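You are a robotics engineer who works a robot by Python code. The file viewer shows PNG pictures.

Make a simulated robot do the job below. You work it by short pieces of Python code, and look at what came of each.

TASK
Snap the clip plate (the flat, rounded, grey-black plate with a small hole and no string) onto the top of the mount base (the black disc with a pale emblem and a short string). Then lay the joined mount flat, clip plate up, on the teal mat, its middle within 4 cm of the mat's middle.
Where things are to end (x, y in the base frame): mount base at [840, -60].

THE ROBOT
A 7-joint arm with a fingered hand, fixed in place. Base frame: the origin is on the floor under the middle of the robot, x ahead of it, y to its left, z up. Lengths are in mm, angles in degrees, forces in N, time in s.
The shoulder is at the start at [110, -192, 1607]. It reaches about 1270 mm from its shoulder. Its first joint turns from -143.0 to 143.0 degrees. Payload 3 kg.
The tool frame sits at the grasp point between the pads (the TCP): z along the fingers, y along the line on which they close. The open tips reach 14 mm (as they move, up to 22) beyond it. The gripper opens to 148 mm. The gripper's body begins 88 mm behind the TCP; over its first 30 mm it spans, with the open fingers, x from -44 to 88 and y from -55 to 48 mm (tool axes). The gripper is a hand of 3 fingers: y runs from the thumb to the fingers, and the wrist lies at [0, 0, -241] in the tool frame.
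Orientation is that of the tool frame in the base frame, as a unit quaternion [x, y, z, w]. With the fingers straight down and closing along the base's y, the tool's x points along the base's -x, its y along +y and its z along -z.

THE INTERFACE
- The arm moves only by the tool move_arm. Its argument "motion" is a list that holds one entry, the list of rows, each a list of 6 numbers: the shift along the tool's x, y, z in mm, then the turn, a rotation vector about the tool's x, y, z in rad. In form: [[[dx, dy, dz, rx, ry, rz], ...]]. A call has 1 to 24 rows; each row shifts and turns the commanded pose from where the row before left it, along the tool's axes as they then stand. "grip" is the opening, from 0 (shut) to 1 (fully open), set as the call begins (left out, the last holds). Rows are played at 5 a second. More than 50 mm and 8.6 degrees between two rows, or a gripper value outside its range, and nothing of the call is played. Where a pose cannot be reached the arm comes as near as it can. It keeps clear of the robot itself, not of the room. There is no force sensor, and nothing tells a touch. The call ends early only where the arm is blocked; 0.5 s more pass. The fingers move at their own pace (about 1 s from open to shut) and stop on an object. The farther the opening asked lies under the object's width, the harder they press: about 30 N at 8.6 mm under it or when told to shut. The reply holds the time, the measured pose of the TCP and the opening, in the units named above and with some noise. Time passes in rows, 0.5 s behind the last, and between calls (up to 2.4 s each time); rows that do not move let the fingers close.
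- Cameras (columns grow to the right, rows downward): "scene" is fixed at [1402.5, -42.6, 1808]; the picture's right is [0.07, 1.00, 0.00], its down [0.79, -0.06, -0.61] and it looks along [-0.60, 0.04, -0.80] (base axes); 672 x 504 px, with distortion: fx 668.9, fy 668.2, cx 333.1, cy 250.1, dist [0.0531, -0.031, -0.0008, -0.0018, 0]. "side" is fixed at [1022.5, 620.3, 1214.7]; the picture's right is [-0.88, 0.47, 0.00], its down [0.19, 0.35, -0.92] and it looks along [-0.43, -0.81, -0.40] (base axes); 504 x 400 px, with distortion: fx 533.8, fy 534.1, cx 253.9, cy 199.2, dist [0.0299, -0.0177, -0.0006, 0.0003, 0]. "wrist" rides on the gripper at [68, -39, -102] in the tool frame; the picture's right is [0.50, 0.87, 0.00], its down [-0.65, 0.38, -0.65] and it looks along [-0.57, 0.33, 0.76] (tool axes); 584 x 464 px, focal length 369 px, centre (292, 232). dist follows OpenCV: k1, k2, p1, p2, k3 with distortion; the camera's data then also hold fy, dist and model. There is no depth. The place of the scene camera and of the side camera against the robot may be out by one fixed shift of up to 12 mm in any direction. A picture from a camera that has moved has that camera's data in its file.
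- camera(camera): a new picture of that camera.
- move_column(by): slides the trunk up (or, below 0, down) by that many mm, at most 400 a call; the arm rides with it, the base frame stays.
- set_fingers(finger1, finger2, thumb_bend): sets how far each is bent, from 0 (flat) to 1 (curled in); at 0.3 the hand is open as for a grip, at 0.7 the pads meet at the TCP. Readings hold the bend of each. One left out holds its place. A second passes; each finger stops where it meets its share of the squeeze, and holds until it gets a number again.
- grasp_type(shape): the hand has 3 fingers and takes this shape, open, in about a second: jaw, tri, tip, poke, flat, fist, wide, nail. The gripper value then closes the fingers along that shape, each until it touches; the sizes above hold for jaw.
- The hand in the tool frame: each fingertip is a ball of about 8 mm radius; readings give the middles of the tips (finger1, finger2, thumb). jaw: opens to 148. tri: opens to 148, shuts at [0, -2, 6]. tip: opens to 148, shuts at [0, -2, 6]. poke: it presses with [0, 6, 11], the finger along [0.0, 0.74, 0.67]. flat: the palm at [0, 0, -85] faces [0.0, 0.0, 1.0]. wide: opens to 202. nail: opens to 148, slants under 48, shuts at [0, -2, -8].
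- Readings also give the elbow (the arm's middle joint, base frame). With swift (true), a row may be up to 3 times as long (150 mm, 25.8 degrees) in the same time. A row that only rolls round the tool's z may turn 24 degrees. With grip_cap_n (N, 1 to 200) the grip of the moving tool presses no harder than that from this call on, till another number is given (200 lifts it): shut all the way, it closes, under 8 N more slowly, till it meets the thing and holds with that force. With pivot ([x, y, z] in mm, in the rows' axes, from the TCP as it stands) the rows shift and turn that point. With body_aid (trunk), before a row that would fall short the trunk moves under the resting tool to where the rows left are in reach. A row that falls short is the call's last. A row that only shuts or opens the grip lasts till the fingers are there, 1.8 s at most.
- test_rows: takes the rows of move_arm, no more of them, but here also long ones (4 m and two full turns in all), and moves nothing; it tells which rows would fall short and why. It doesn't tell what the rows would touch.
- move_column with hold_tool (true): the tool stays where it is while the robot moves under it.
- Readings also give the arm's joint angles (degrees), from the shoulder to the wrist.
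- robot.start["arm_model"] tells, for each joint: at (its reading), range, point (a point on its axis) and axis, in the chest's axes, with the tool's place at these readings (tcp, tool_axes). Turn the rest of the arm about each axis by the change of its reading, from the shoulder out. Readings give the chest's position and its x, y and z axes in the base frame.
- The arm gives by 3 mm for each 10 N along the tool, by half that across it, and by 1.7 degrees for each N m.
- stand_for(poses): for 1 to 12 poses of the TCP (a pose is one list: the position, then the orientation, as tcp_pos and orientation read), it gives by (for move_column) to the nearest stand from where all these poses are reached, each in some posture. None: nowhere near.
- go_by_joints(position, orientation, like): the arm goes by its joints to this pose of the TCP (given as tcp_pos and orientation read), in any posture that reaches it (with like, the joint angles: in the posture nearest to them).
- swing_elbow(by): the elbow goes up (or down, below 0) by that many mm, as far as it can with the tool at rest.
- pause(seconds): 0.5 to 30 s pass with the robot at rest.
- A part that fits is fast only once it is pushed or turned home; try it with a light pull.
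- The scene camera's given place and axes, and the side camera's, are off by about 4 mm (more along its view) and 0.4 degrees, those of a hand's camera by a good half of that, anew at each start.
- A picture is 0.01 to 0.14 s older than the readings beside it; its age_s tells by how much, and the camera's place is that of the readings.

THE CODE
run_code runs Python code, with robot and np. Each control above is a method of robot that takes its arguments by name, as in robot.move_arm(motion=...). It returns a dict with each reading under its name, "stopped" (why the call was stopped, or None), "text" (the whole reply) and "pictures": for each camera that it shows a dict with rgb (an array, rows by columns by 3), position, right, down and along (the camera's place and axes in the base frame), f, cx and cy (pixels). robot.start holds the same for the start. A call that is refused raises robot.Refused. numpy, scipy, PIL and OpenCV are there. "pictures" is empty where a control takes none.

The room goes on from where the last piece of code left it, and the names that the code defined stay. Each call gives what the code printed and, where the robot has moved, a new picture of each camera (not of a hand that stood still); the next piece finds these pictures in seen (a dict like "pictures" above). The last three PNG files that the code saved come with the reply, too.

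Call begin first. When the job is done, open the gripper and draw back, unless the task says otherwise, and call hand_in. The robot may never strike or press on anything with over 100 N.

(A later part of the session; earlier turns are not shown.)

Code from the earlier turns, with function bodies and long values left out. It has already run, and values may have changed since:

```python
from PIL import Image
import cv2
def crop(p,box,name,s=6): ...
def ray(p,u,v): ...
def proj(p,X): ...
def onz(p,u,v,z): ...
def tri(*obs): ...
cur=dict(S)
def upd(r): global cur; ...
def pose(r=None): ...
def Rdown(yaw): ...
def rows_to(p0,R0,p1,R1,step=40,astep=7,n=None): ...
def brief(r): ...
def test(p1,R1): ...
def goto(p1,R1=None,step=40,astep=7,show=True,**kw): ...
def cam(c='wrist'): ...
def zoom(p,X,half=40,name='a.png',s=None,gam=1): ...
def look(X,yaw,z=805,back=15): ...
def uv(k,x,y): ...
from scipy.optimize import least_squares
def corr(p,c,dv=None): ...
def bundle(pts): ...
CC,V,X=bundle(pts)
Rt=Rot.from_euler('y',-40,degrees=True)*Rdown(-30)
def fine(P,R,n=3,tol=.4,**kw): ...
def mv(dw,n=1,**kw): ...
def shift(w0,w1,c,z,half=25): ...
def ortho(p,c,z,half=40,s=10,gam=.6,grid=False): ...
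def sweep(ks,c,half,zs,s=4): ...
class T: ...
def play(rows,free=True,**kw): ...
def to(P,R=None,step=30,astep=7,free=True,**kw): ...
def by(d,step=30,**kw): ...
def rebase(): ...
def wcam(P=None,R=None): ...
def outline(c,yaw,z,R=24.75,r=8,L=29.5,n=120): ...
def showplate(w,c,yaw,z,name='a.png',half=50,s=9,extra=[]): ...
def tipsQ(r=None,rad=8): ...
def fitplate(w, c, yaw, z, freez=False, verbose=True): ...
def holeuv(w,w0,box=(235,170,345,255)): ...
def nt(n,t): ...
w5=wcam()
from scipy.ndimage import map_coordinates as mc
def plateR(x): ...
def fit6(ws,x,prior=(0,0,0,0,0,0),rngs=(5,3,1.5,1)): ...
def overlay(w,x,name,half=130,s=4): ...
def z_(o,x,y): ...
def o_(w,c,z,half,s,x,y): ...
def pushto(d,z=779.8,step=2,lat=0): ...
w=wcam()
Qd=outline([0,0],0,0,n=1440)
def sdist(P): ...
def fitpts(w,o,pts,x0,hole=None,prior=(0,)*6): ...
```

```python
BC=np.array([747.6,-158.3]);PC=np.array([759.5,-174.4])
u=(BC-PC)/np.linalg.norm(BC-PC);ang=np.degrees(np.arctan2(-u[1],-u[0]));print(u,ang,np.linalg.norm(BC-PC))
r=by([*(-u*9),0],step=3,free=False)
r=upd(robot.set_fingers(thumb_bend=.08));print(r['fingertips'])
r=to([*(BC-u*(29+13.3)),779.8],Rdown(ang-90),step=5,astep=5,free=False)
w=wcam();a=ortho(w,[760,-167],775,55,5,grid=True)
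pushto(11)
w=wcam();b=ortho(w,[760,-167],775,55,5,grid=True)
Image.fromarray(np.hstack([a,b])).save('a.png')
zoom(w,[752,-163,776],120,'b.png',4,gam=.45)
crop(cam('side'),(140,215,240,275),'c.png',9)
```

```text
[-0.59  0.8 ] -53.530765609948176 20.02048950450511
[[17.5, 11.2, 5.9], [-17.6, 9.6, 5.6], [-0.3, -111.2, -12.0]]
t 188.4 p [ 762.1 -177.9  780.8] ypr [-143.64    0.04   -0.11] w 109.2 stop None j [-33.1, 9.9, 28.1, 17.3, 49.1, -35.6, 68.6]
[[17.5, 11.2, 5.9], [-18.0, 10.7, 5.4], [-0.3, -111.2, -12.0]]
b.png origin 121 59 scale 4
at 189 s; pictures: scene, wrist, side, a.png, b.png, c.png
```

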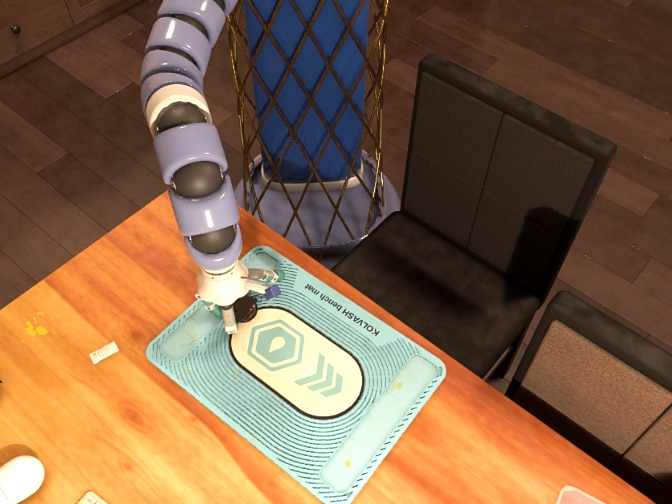

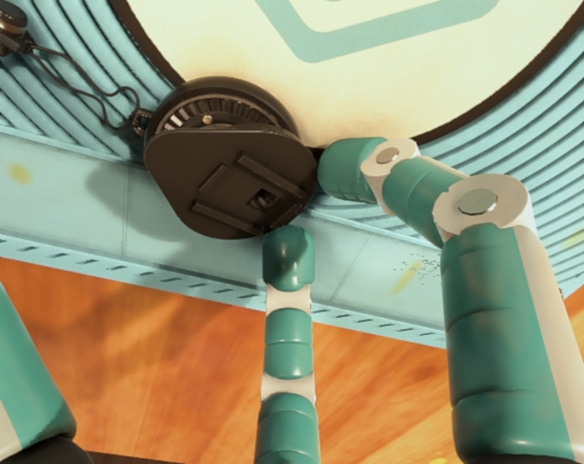

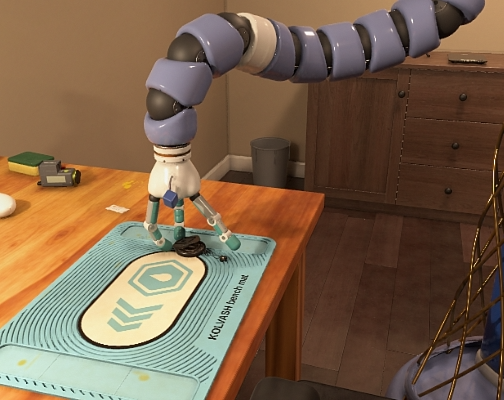

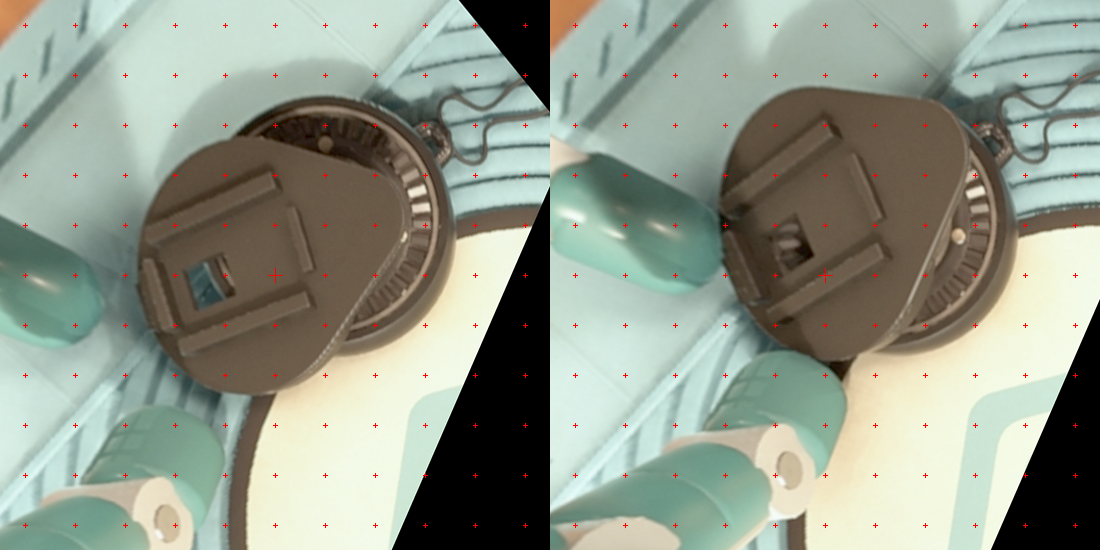

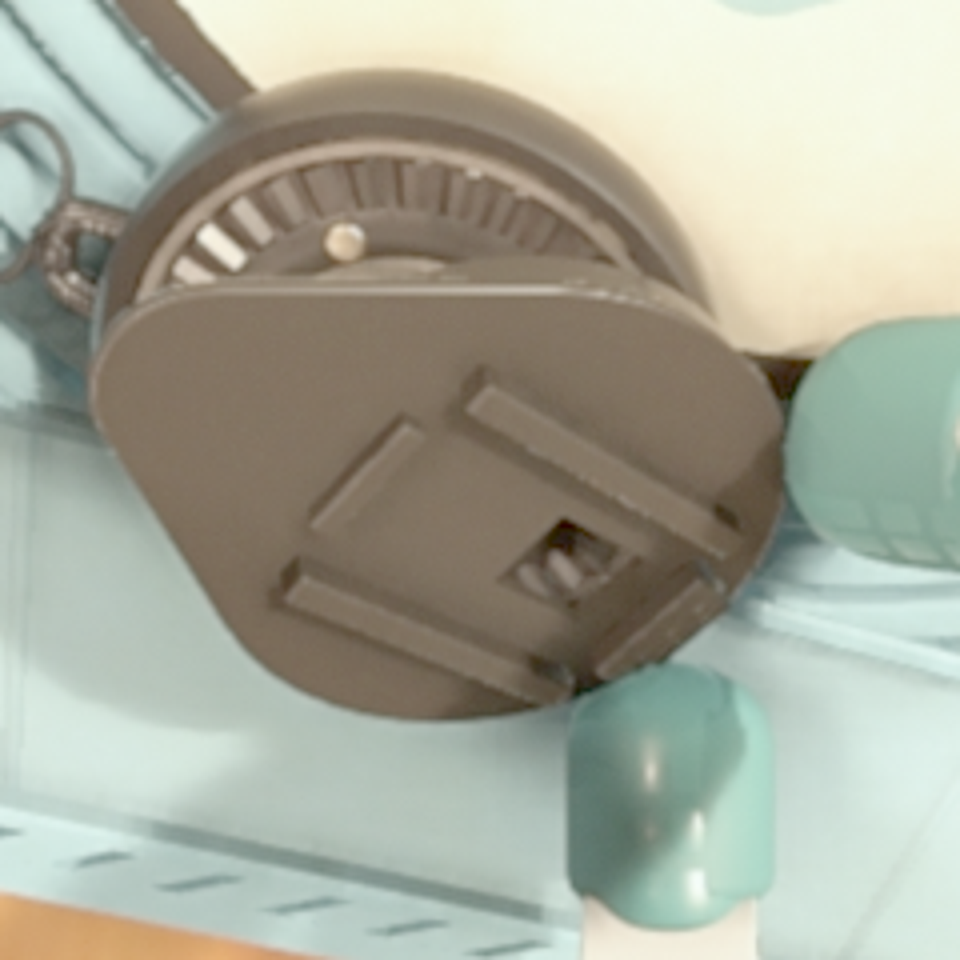

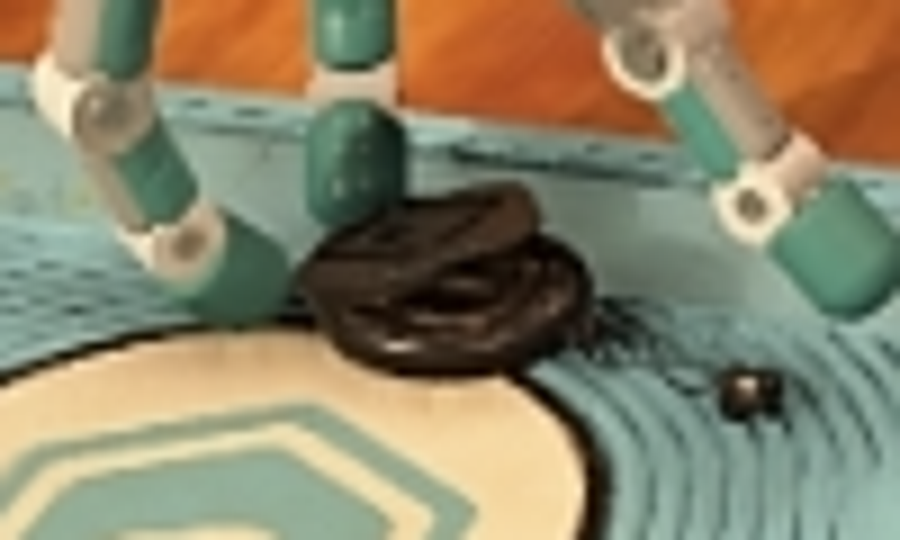

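```python
xp=fitpts(w,(121,59,4),[(92,385),(108,335),(150,305),(250,295),(400,294),(550,295),(650,305),(720,338),(770,390),(785,480),(760,555),(520,708),(430,720),(330,707),(260,665),(200,590),(140,495),(105,440)],[754,-168,778,116,18,12],[(503,574),(568,520),(636,558),(570,610)])
print(onz(w,*z_((121,59,4),346,240),772))
r=by([*(-u*2.5),0],step=1,free=False)
w=wcam()
zoom(w,[752,-163,776],120,'b.png',4,gam=.45)
crop(cam('side'),(140,215,240,275),'c.png',9)
```

```text
[ 752.41 -166.54  779.1   109.71   19.18   10.22] rms 0.25 tilt 21.7 updir 118.0
[ 751.2  -141.05  772.  ]
b.png origin 115 56 scale 4
at 190 s; pictures: scene, wrist, side, b.png, c.png
```

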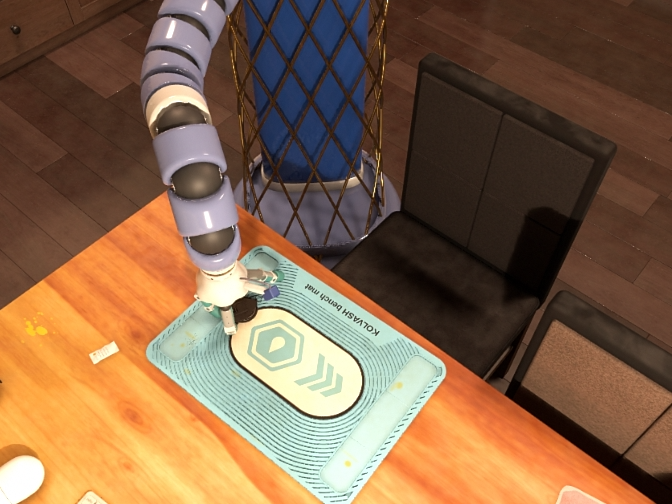

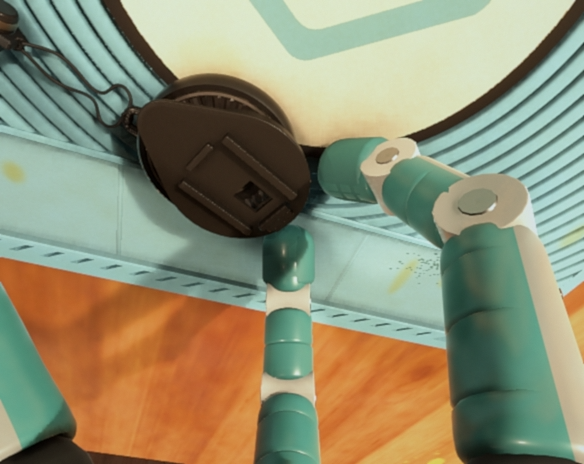

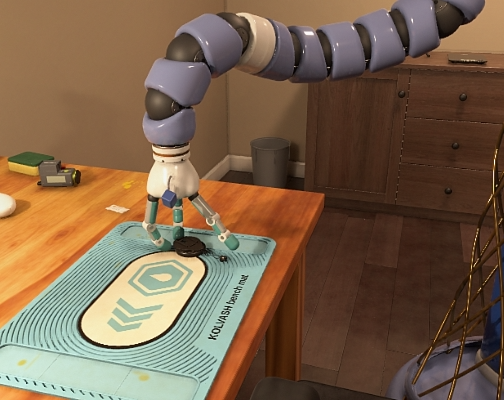

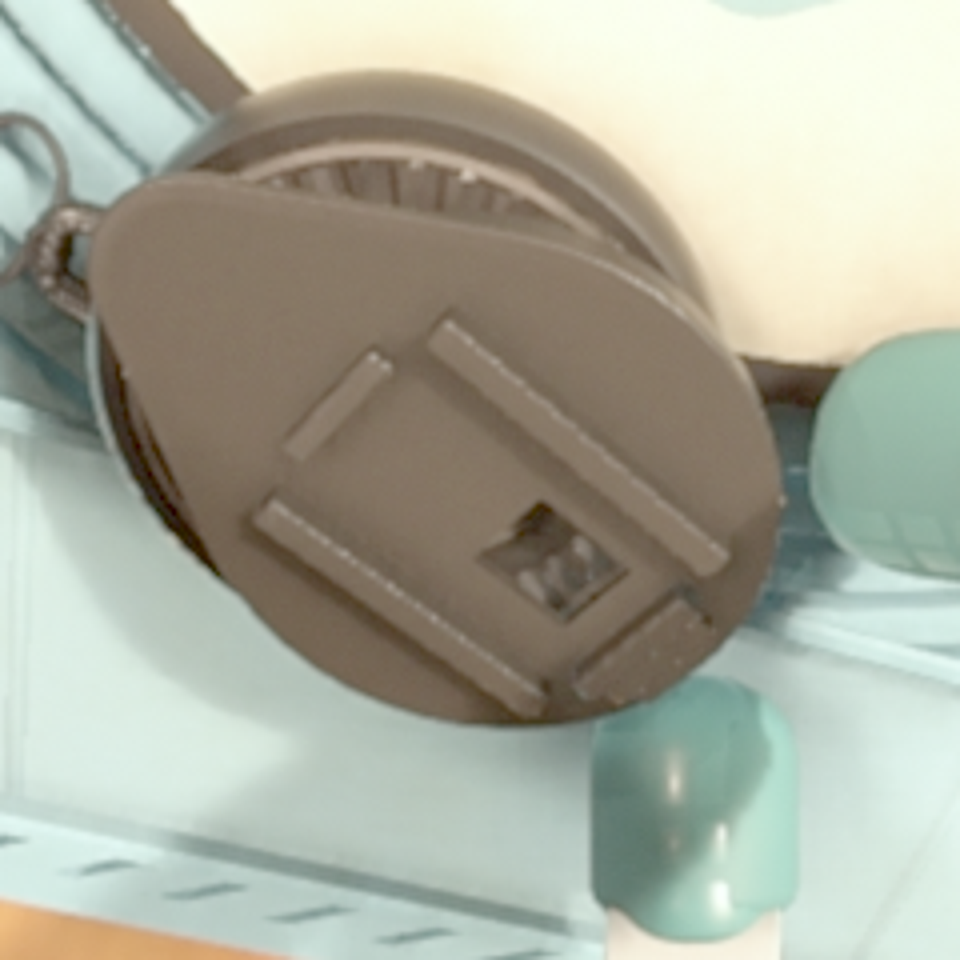

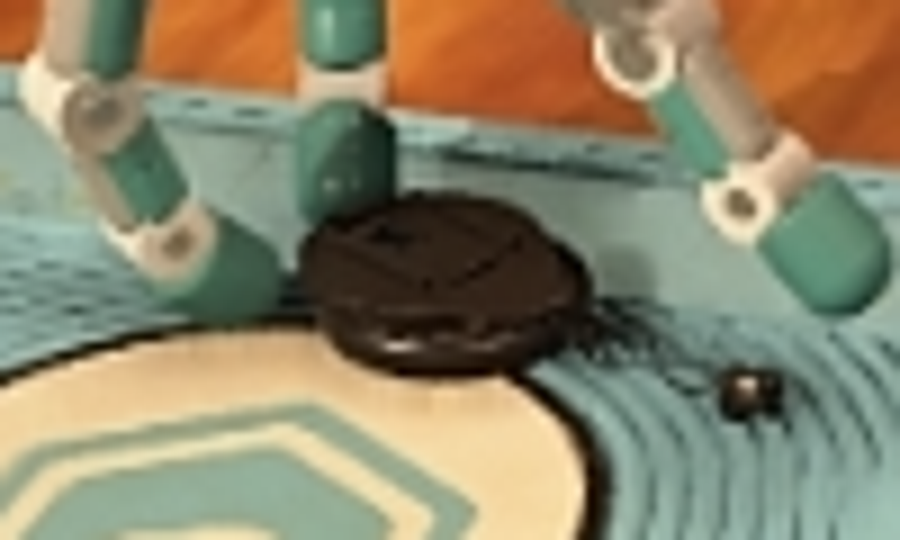

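```python
o=(115,56,4)
xp=fitpts(w,o,[(88,270),(105,218),(160,183),(250,192),(400,217),(550,245),(650,287),(720,345),(765,420),(781,500),(765,585),(600,715),(520,727),(420,716),(330,680),(260,618),(200,530),(140,415),(105,340)],[754,-168,777,110,0,0],[(480,552),(542,500),(633,571),(569,625)])
def fitcirc(w,o,pts,z,r=None):
    W=np.array([onz(w,*z_(o,*p),z)[:2] for p in pts])
    s=least_squares(lambda y:np.r_[np.linalg.norm(W-y[:2],axis=1)-y[2],0 if r is None else 10*(y[2]-r)],[*W.mean(0),r or 24]);print('circ',s.x,np.std(s.fun).round(2));return s.x
Image.fromarray(np.hstack([ortho(w,[748,-159],772,45,6,gam=.45,grid=True),ortho(w5,[748,-159],772,45,6,gam=.45,grid=True)])).save('a.png')
fitcirc(w,o,[(265,176),(320,152),(400,147),(480,165),(550,200),(595,238)],772,23.3)
```

```text
[ 751.06 -165.61  775.92  111.22    1.19   -0.34] rms 0.2 tilt 1.2 updir 74.0
circ [ 747.88 -157.72   23.3 ] 0.22
at 190 s; pictures: a.png
```

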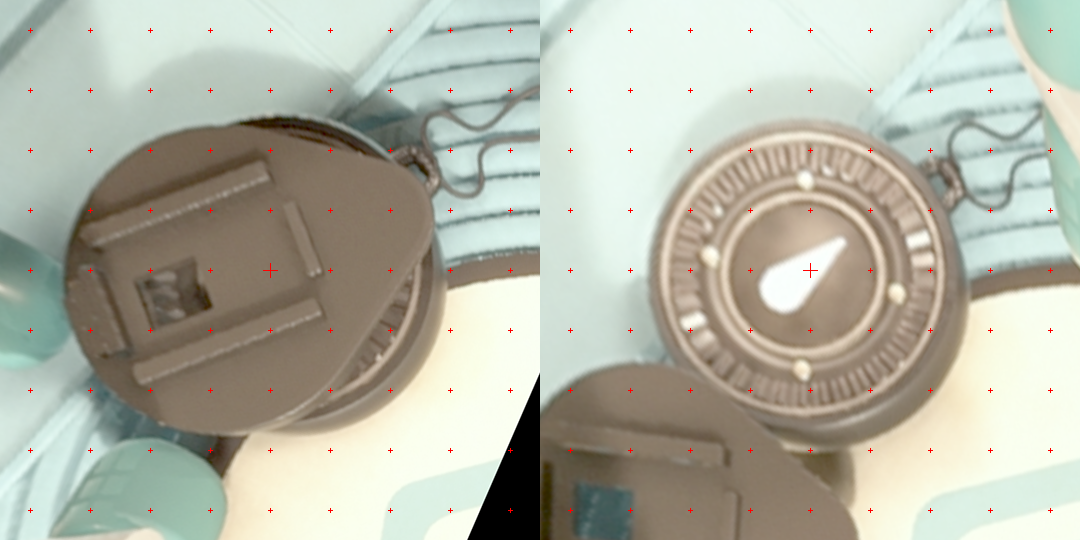

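```python
BC=np.array([747.9,-157.7]);PC=np.array([751.1,-165.6])
r=by([*(-u*6),0],step=3,free=False)
u=(BC-PC)/np.linalg.norm(BC-PC);ang=np.degrees(np.arctan2(-u[1],-u[0]));print(u,ang,np.linalg.norm(BC-PC))
r=to([*(PC-u*22),784.5],Rdown(ang-90),step=4,astep=5,free=False)
r=to([*(BC-u*(15.8+2.5)),784.5],step=1.5,free=False);brief(r);print(r['fingertips'])
r=by([*(-u*3),0],step=1.5,free=False)
w=wcam()
zoom(w,[748,-159,775],120,'b.png',4,gam=.45)
crop(cam('side'),(140,215,240,275),'c.png',9)
```

```text
[-0.38  0.93] -67.948937280923 8.523496934944037
t 193.6 p [ 755.6 -175.   785.1] ypr [-158.1     0.16   -0.2 ] w 109.2 stop None j [-31.1, 9.5, 27.0, 18.2, 48.2, -35.8, 84.6]
[[17.5, 11.2, 5.9], [-18.0, 10.7, 5.4], [-0.3, -111.2, -12.0]]
b.png origin 116 50 scale 4
at 194 s; pictures: scene, wrist, side, b.png, c.png
```

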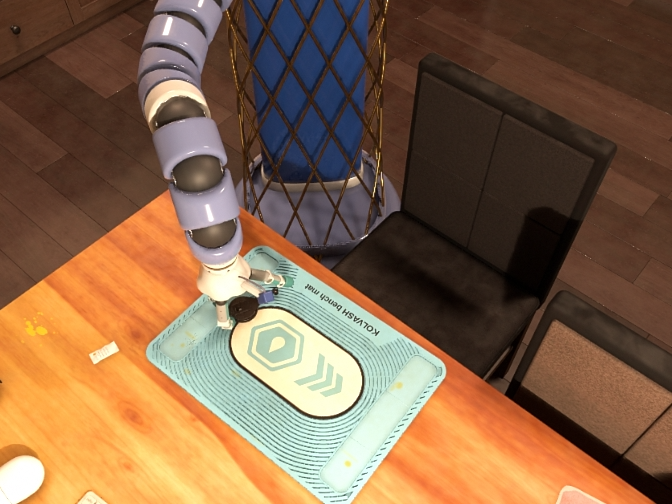

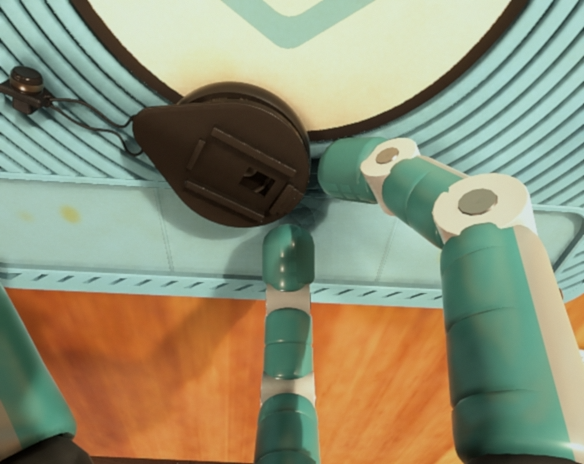

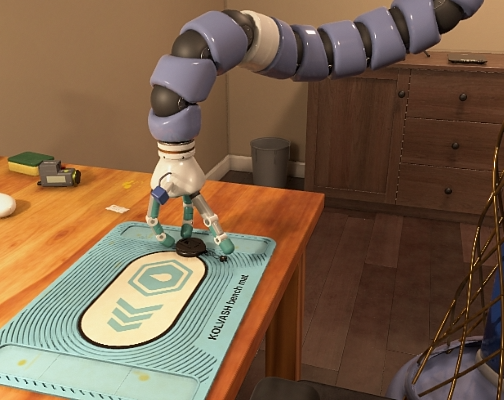

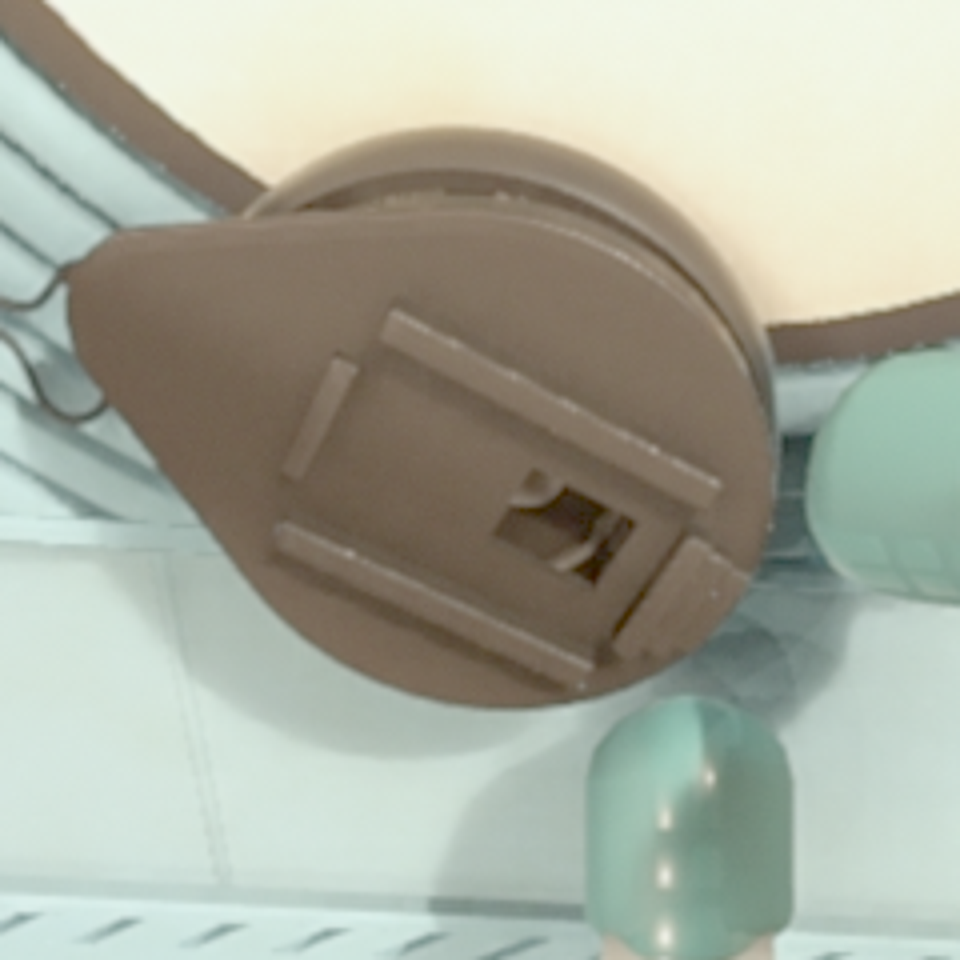

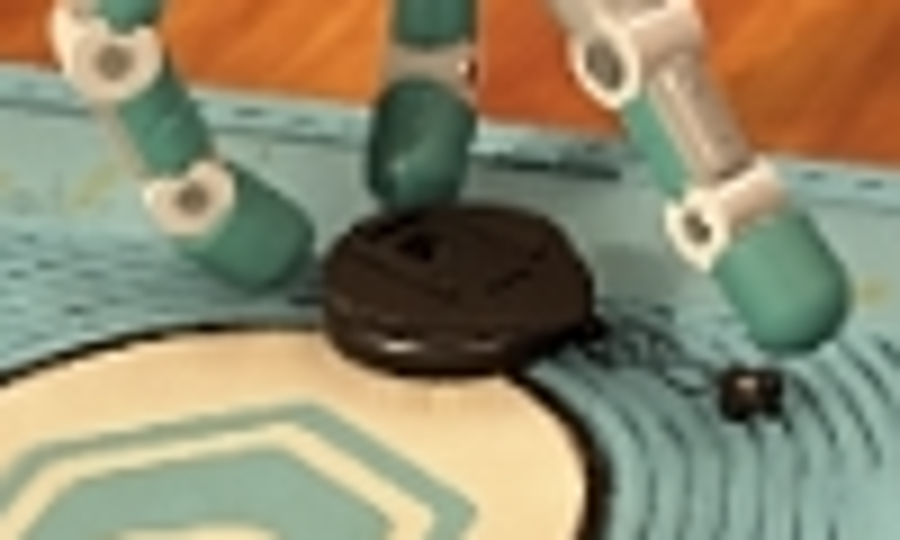

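```python
r=by([*(-u*2),25],step=9)
r=play([[0]*6]*2,grip=.9)
def basefit(w,c,z=765.,R=None,span=55):
    g=cv2.GaussianBlur(w['rgb'][...,1].astype(np.float32),(0,0),.7)
    v=w['position'][:2]-np.array(c[:2]);a0=np.arctan2(v[1],v[0]);W=[]
    for a in a0+np.radians(np.arange(-span,span+1,2)):
        n=np.array([np.cos(a),np.sin(a)]);ss=np.arange(22,30,.1)
        P=np.c_[np.array(c[:2])+ss[:,None]*n,np.full(len(ss),z)];U=proj(w,P)
        pr=mc(g,[U[:,1],U[:,0]],order=1);d=np.gradient(pr);k=np.argmax(d)
        if d[k]>2.5 and pr[-1]>110:W.append(P[k,:2])
    W=np.array(W)
    s=least_squares(lambda y:np.r_[np.linalg.norm(W-y[:2],axis=1)-y[2],0 if R is None else 100*(y[2]-R)],[c[0],c[1],26],loss='soft_l1',f_scale=.2)
    print('base',s.x,len(W),np.std(s.fun).round(2));return s.x,W
VV=[]
for yaw in(-170,-100,-20):
    R=Rdown(yaw);d=R.apply([68,-39,0]);d/=np.linalg.norm(d)
    to([748+d[0]*12,-159+d[1]*12,806],R,astep=8);VV.append(wcam())
brief(cur)
xp=fit6(VV,[748.5,-160,776,112,0,0],rngs=(3,2,1.2))
Image.fromarray(np.hstack([ortho(w,[748,-159],772,42,6,gam=.45,grid=True) for w in VV])).save('a.png')
for w in VV:
    fitplate(w,xp[:2],xp[3],xp[2]);basefit(w,[748,-159],R=25.8)
print('ref')
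for w in (V['b0'],V['b2']):basefit(w,[742.7,-157.7],R=25.8)
basefit(w5,[748,-159],R=25.8,span=35);
```

```text
t 202.9 p [ 736.1 -160.8  807.3] ypr [-20.04  -0.07   0.25] w 132.1 stop None j [-28.0, 8.8, 26.9, 20.8, 51.4, -37.4, -47.8]
plate6 [ 749.86 -158.69  776.43  112.29   -3.44    6.29] [84, 97, 84] rms 0.49
plate [ 744.86 -159.47  105.74  776.43] 12 rms 0.21
base [ 747.95 -159.12   25.8 ] 54 0.28
plate [ 748.94 -159.19  116.84  776.43] 75 rms 0.39
base [ 748.12 -157.27   25.8 ] 19 0.33
plate [ 747.51 -159.55  110.14  776.43] 61 rms 0.21
Traceback (most recent call last):
  File "code56", line 23, in <module>
    fitplate(w,xp[:2],xp[3],xp[2]);basefit(w,[748,-159],R=25.8)
                                   ~~~~~~~^^^^^^^^^^^^^^^^^^^^^
  File "code56", line 13, in basefit
    s=least_squares(lambda y:np.r_[np.linalg.norm(W-y[:2],axis=1)-y[2],0 if R is None else 100*(y[2]-R)],[c[0],c[1],26],loss='soft_l1',f_scale=.2)
  File "code56", line 13, in <lambda>
    s=least_squares(lambda y:np.r_[np.linalg.norm(W-y[:2],axis=1)-y[2],0 if R is None else 100*(y[2]-R)],[c[0],c[1],26],loss='soft_l1',f_scale=.2)
                                                  ~^~~~~~
ValueError: operands could not be broadcast together with shapes (0,) (2,)
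at 203 s; pictures: scene, wrist, side, a.png
```

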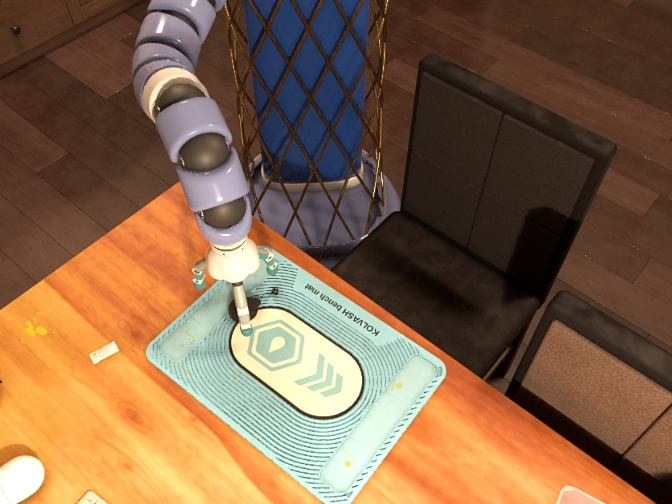

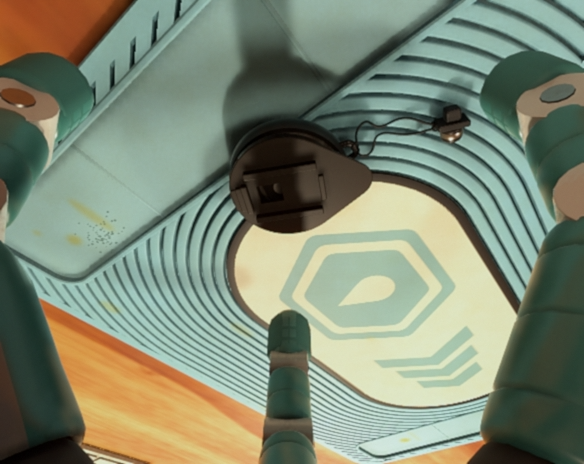

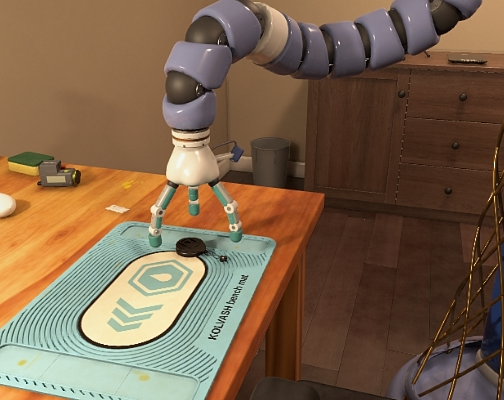

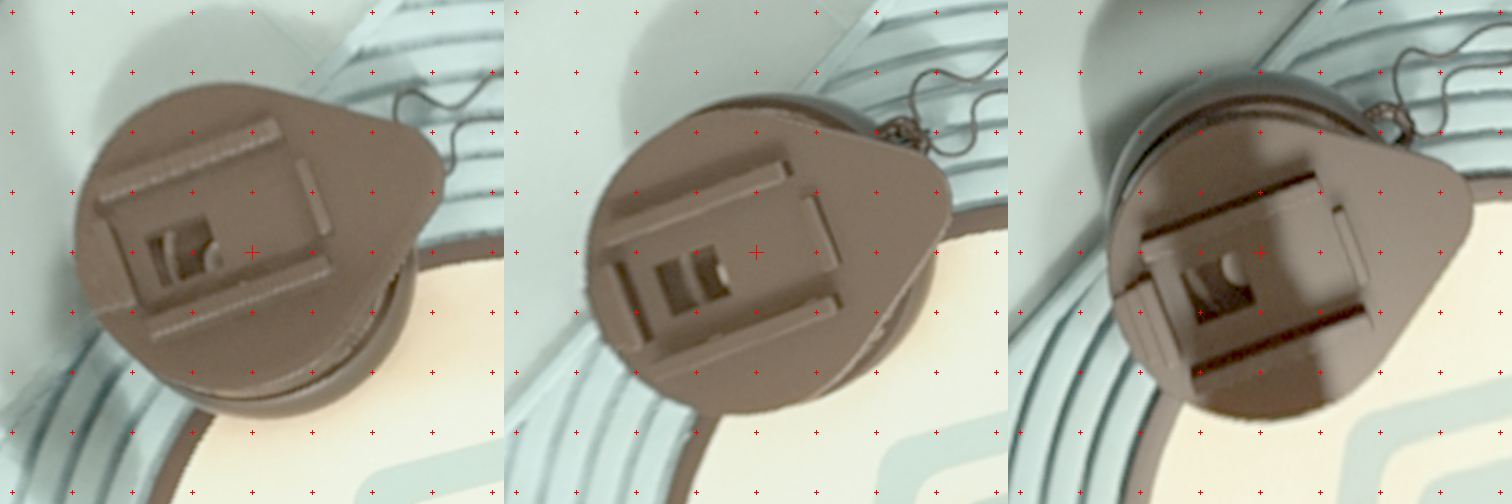

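```python
def holefit(VV,H,c,z,half,s):
    P=[]
    for i in range(4):
        X_,e=tri(*[(w,*o_(w,c,z,half,s,*h[i])) for w,h in zip(VV,H)]);P.append(X_);print(X_,e)
    P=np.array(P);d=(P[1]+P[2]-P[0]-P[3])[:2];d/=np.linalg.norm(d)
    C=P.mean(0);C[:2]+=7.6*d;print('centre',C,'yaw',np.degrees(np.arctan2(d[1],d[0])));return C
C=holefit(VV,[[(147,236),(205,215),(223,264),(165,286)],[(149,265),(210,245),(227,294),(168,315)],[(173,275),(230,254),(248,304),(190,325)]],[748,-159],772,42,6)
for w in VV:
    fitplate(w,C[:2],110,C[2])
for w in (V['b0'],V['b2']):
    try:basefit(w,[742.7,-157.7],R=25.8)
    except Exception as e:print('x')
basefit(w5,[748,-159],R=25.8,span=35)
zoom(VV[0],[748,-159,772],85,'a.png',5,gam=.4);zoom(VV[2],[748,-159,772],85,'b.png',5,gam=.4)
```

```text
[ 748.55 -172.54  777.54] [0.83, 0.57, 0.52]
[ 745.29 -163.25  777.32] [0.99, 0.87, 0.41]
[ 753.15 -160.37  777.49] [0.93, 0.81, 0.37]
[ 756.56 -169.71  777.45] [0.85, 0.68, 0.42]
centre [ 748.32 -159.32  777.45] yaw 109.74298707819847
plate [ 746.66 -159.38  100.85  777.45] 16 rms 0.1
plate [ 748.74 -158.43  101.59  777.45] 78 rms 0.39
plate [ 746.59 -159.65  110.85  777.45] 61 rms 0.23
base [ 740.75 -160.93   25.8 ] 7 0.22
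base [ 743.31 -157.35   25.8 ] 52 0.48
base [ 748.85 -159.6    25.8 ] 28 0.07
a.png origin 202 98 scale 5
b.png origin 202 98 scale 5
at 203 s; pictures: a.png, b.png
```

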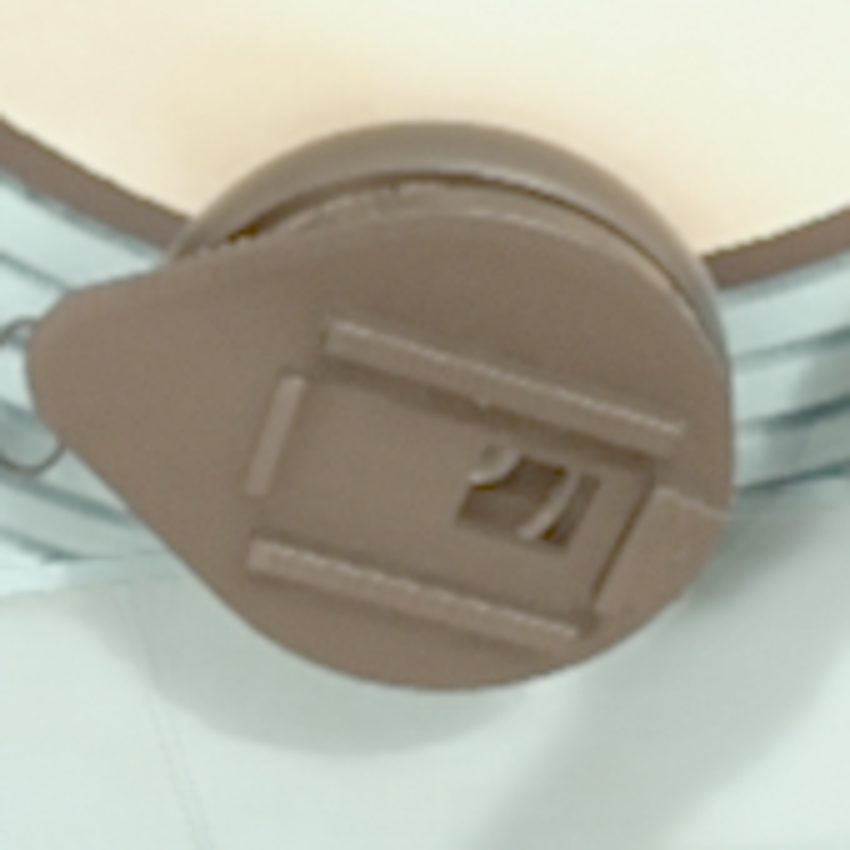

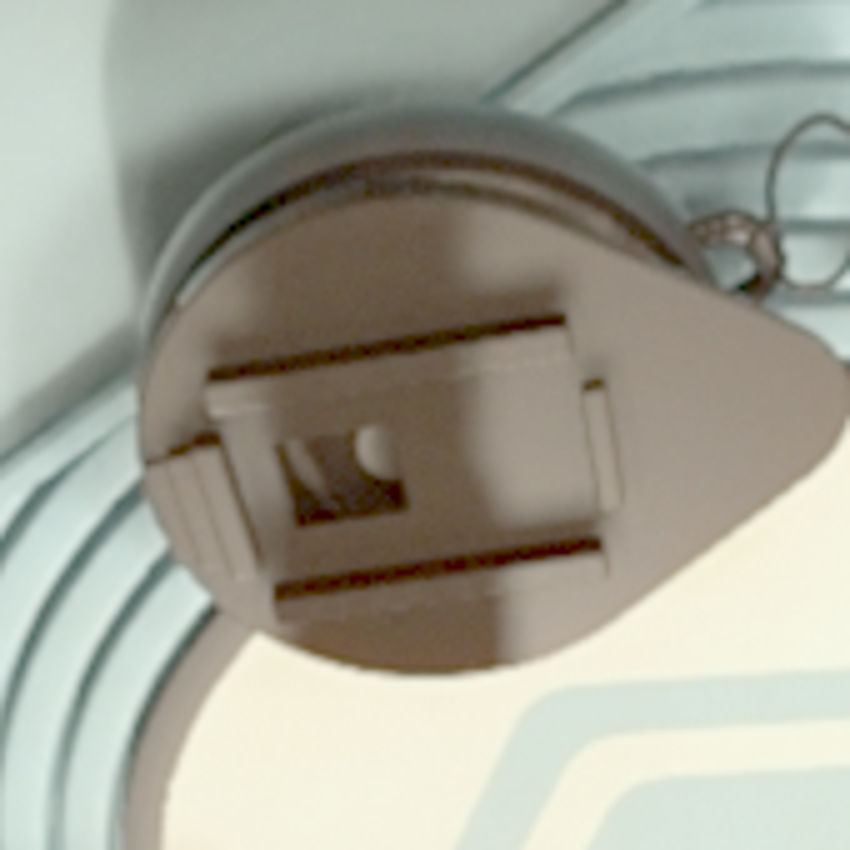

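```python
def lowview(c):
    to([c[0]-10,c[1]-4,850],Rdown(-30),astep=8,grip=1)
    to([c[0]-20,c[1]-6,848],Rt,astep=6)
    r=to([c[0]-20,c[1]-6,824],Rt,step=12);brief(r)
    return wcam()
def lowzoom(w,c,name,half=80):
    u0,v0,s=zoom(w,[c[0],c[1],770],half,name,6,gam=.45)
    Image.open(name).rotate(180).save(name)
wl0=lowview([748,-159]);lowzoom(wl0,[748,-159],'a.png')
```

```text
t 206.8 p [ 728.8 -165.1  825.3] ypr [-37.32 -33.79  23.05] w 147.3 stop None j [-13.9, 0.0, 29.0, 31.4, 35.2, -26.1, -16.4]
a.png origin 221 15 scale 6
at 207 s; pictures: scene, wrist, side, a.png
```

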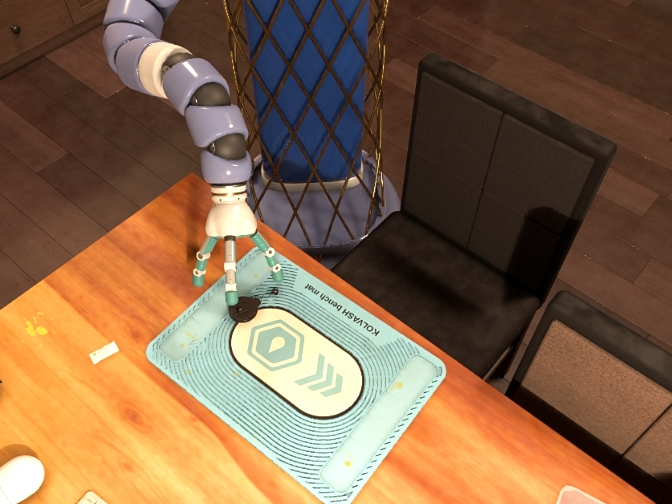

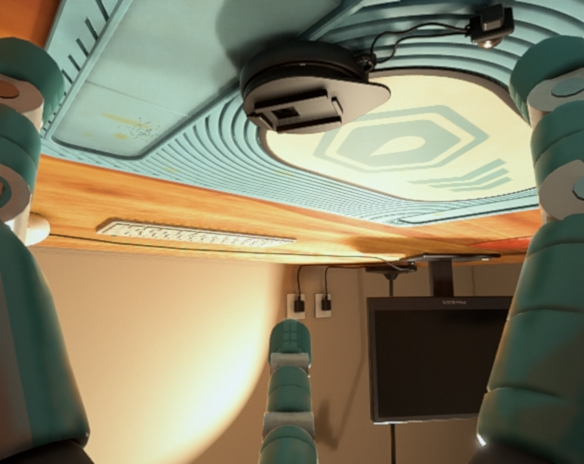

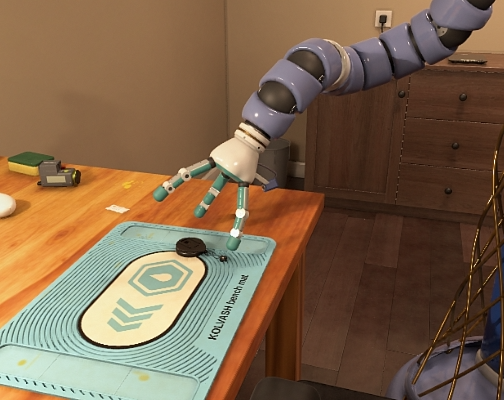

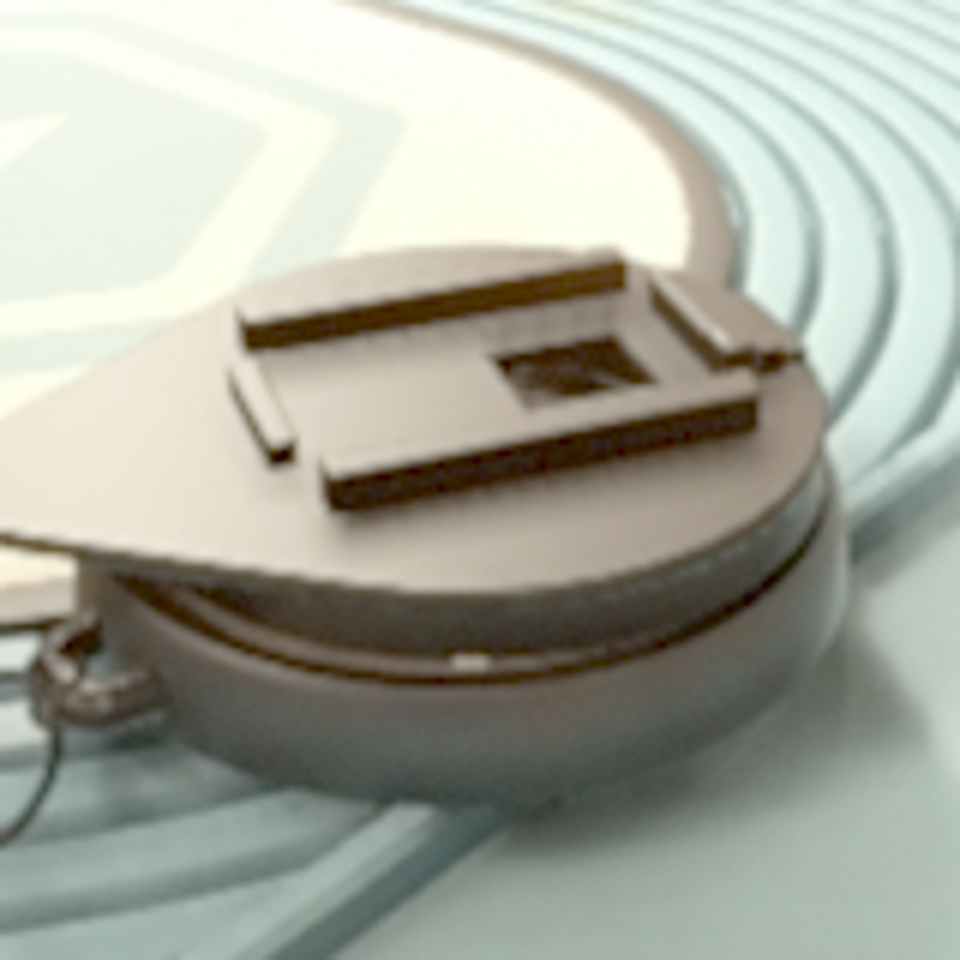

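```python
to([735,-163,850],Rt,step=14)
to([748,-159,840],Rdown(-30),astep=6)
tabd=np.array([np.cos(np.radians(110)),np.sin(np.radians(110))])
PP=np.array([748.4,-159.2])+1.5*tabd
r=to([*PP,815],Rdown(-160),astep=8)
r=play([[0]*6]*3,grip=.03,grip_cap_n=30);print(r['fingertips'],r['grip_width'])
r=to([*PP,799],step=6);brief(r)
wa=wcam();ims=[wa['rgb'][70:300,170:410]]
for z in(795,792,789,786):
    r=to([*PP,z],step=1.5,free=False);w=wcam();ims.append(w['rgb'][70:300,170:410])
    print(z,r['tcp_pos'],r['fingertips'],r['stopped'])
a=np.vstack([np.hstack(ims[:3]),np.hstack(ims[2:])]);a=(255*(a/255.)**.5).astype(np.uint8)
Image.fromarray(a).resize((a.shape[1]*2,a.shape[0]*2),Image.BICUBIC).save('a.png')
```

```text
[[7.5, 3.1, 6.2], [-7.9, 4.4, 6.2], [0.1, -9.7, 6.2]] 3.3
t 218.4 p [ 749.5 -156.5  799. ] ypr [-159.96    0.36   -0.05] w 3.3 stop None j [-33.1, 9.3, 30.2, 19.4, 55.6, -37.0, 91.6]
795 [747.9, -157.3, 795.1] [[9.0, 4.7, 6.4], [-9.3, 4.8, 6.0], [0.1, -9.7, 6.2]] None
792 [746.1, -158.3, 795.1] [[8.0, 4.7, 5.2], [-8.0, 5.5, 6.4], [0.1, -9.7, 6.2]] None
!! [ 0.81  0.39  5.3   0.33 -0.52 -0.08] t: 220.8
tcp_pos: [748.7, -157.4, 794.3]
orientation: [0.985, 0.173, 0.005, -0.002]
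grip_width: 3.8
shape: tri
bend: [0.7, 0.7, 0.69]
fingertips: [[6.5, 4.2, 4.6], [-8.0, 5.5, 6.4], [0.1, -9.7, 6.2]]
joint angles: [-33.3, 9.2, 30.0, 19.3, 55.1, -36.7, 91.3]
elbow: [499.8, -249.8, 1068.8]
joints allow a turn about the tool's z of: [80.0, -260.0]
trunk travel left (down, up): [-608.0, 282.0]
chest position: [2.0, -1.9, 1402.1]
chest axes: [[1.0, 0.0, -0.0011], [0.0, 1.0, 0.0011], [0.0011, -0.0011, 1.0]]
789 [748.7, -157.4, 794.3] [[6.5, 4.2, 4.6], [-8.0, 5.5, 6.4], [0.1, -9.7, 6.2]] None
!! [ 1.31  0.29  8.2   0.25 -0.77 -0.08] t: 221.9
tcp_pos: [749.2, -157.5, 794.2]
orientation: [0.985, 0.173, 0.007, -0.001]
grip_width: 3.2
shape: tri
bend: [0.71, 0.69, 0.69]
fingertips: [[7.1, 2.5, 5.9], [-7.4, 3.1, 6.7], [0.1, -9.7, 6.2]]
joint angles: [-33.3, 9.2, 30.0, 19.2, 55.0, -36.6, 91.2]
elbow: [499.8, -249.8, 1068.8]
joints allow a turn about the tool's z of: [80.0, -260.0]
trunk travel left (down, up): [-608.0, 282.0]
chest position: [-0.4, -1.7, 1402.2]
chest axes: [[1.0, 0.0, -0.0006], [0.0, 1.0, 0.001], [0.0006, -0.001, 1.0]]
786 [749.2, -157.5, 794.2] [[7.1, 2.5, 5.9], [-7.4, 3.1, 6.7], [0.1, -9.7, 6.2]] None
at 222 s; pictures: scene, wrist, side, a.png
```

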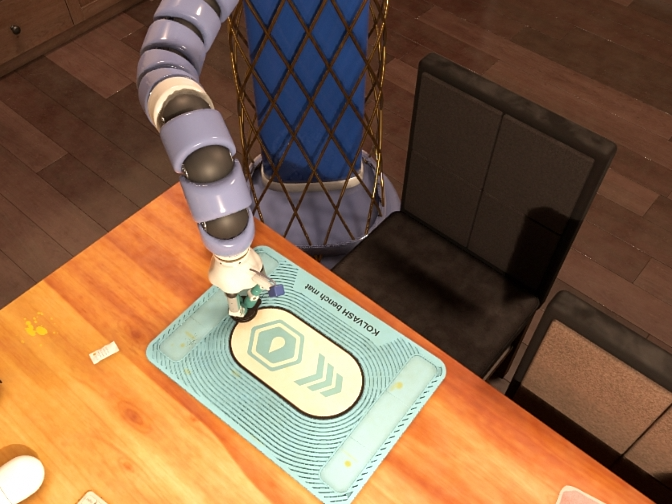

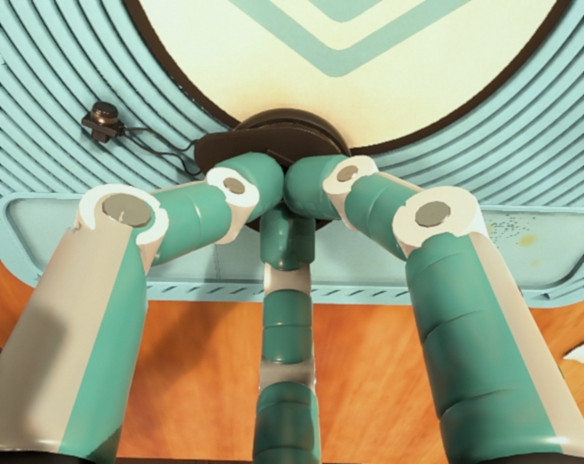

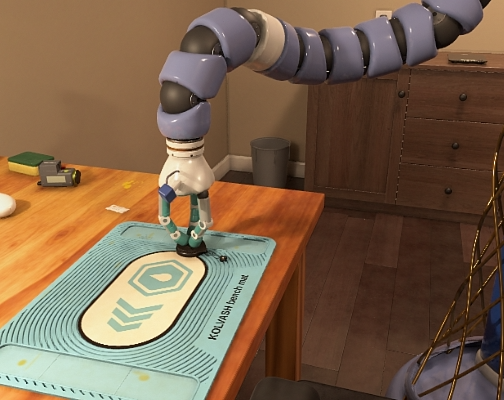

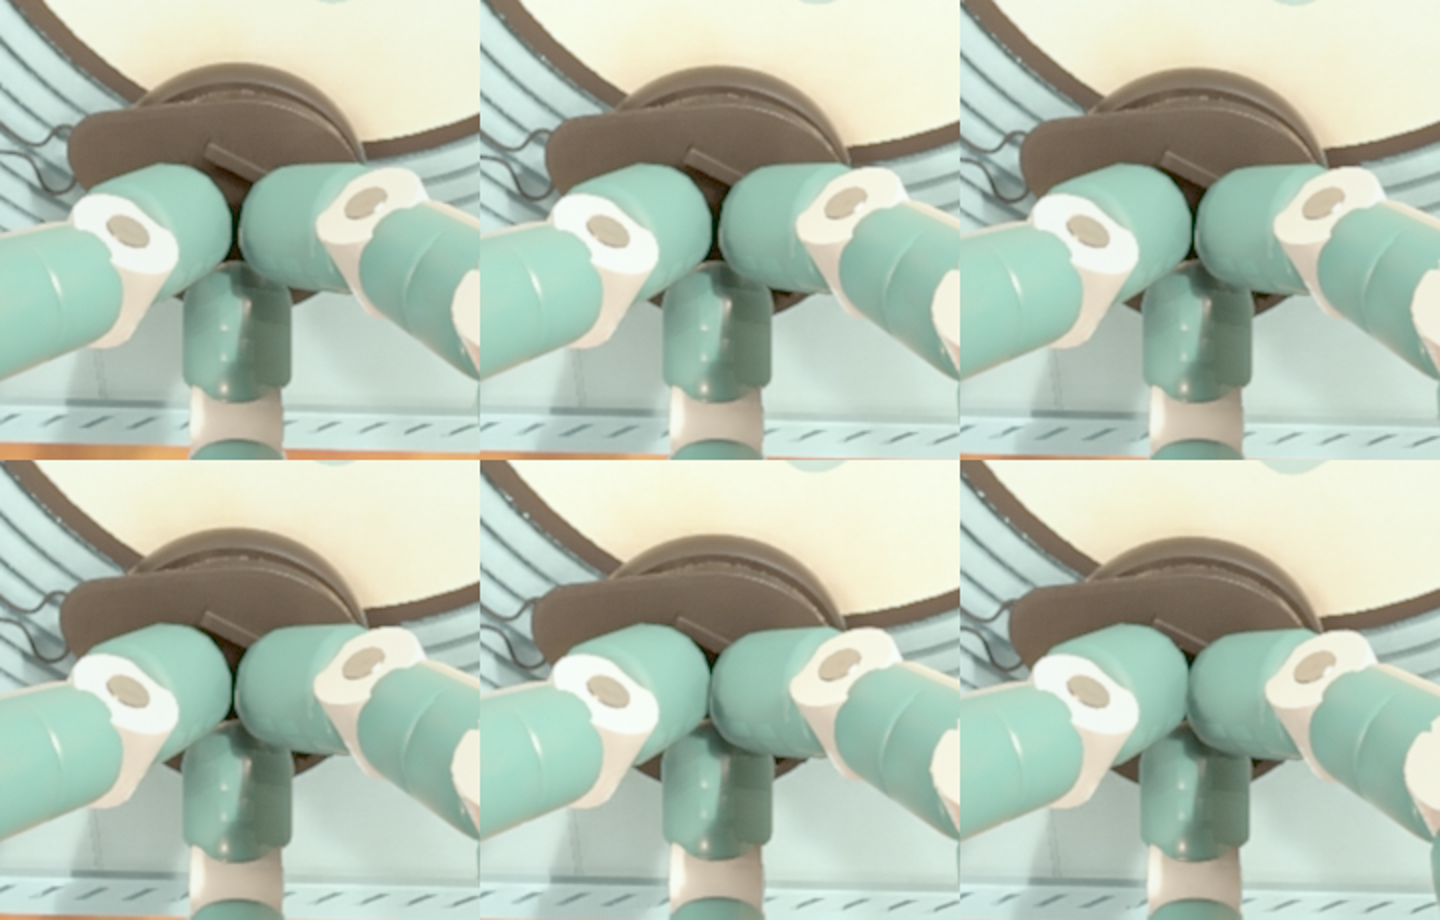

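```python
r=to([*PP,799],step=3,free=False);brief(r)
wb=wcam()
def cmp(ws,box,name,s=5,gam=.45,rot=False):
    L=[]
    for w in ws:
        a=w['rgb'][box[1]:box[3],box[0]:box[2]];a=(255*(a/255.)**gam).astype(np.uint8)
        if rot:a=a[::-1,::-1]
        L.append(np.array(Image.fromarray(a).resize((a.shape[1]*s,a.shape[0]*s),Image.BICUBIC)))
    Image.fromarray(np.vstack(L)).save(name)
cmp([wa,wb],(185,90,375,170),'b.png',6)
to([*PP,830],step=15)
wl1=lowview([748,-159])
cmp([wl0,wl1],(225,30,405,140),'a.png',5,rot=True)
```

```text
t 223.5 p [ 747.9 -157.   799.6] ypr [-160.08    0.36   -0.05] w 4.5 stop None j [-32.7, 9.3, 30.1, 19.5, 55.4, -37.0, 91.7]
t 231.6 p [ 726.1 -164.8  824.7] ypr [-37.05 -33.78  22.69] w 148.0 stop None j [-12.6, 0.3, 29.2, 31.9, 36.3, -26.8, -16.4]
at 232 s; pictures: scene, wrist, side, b.png, a.png
```

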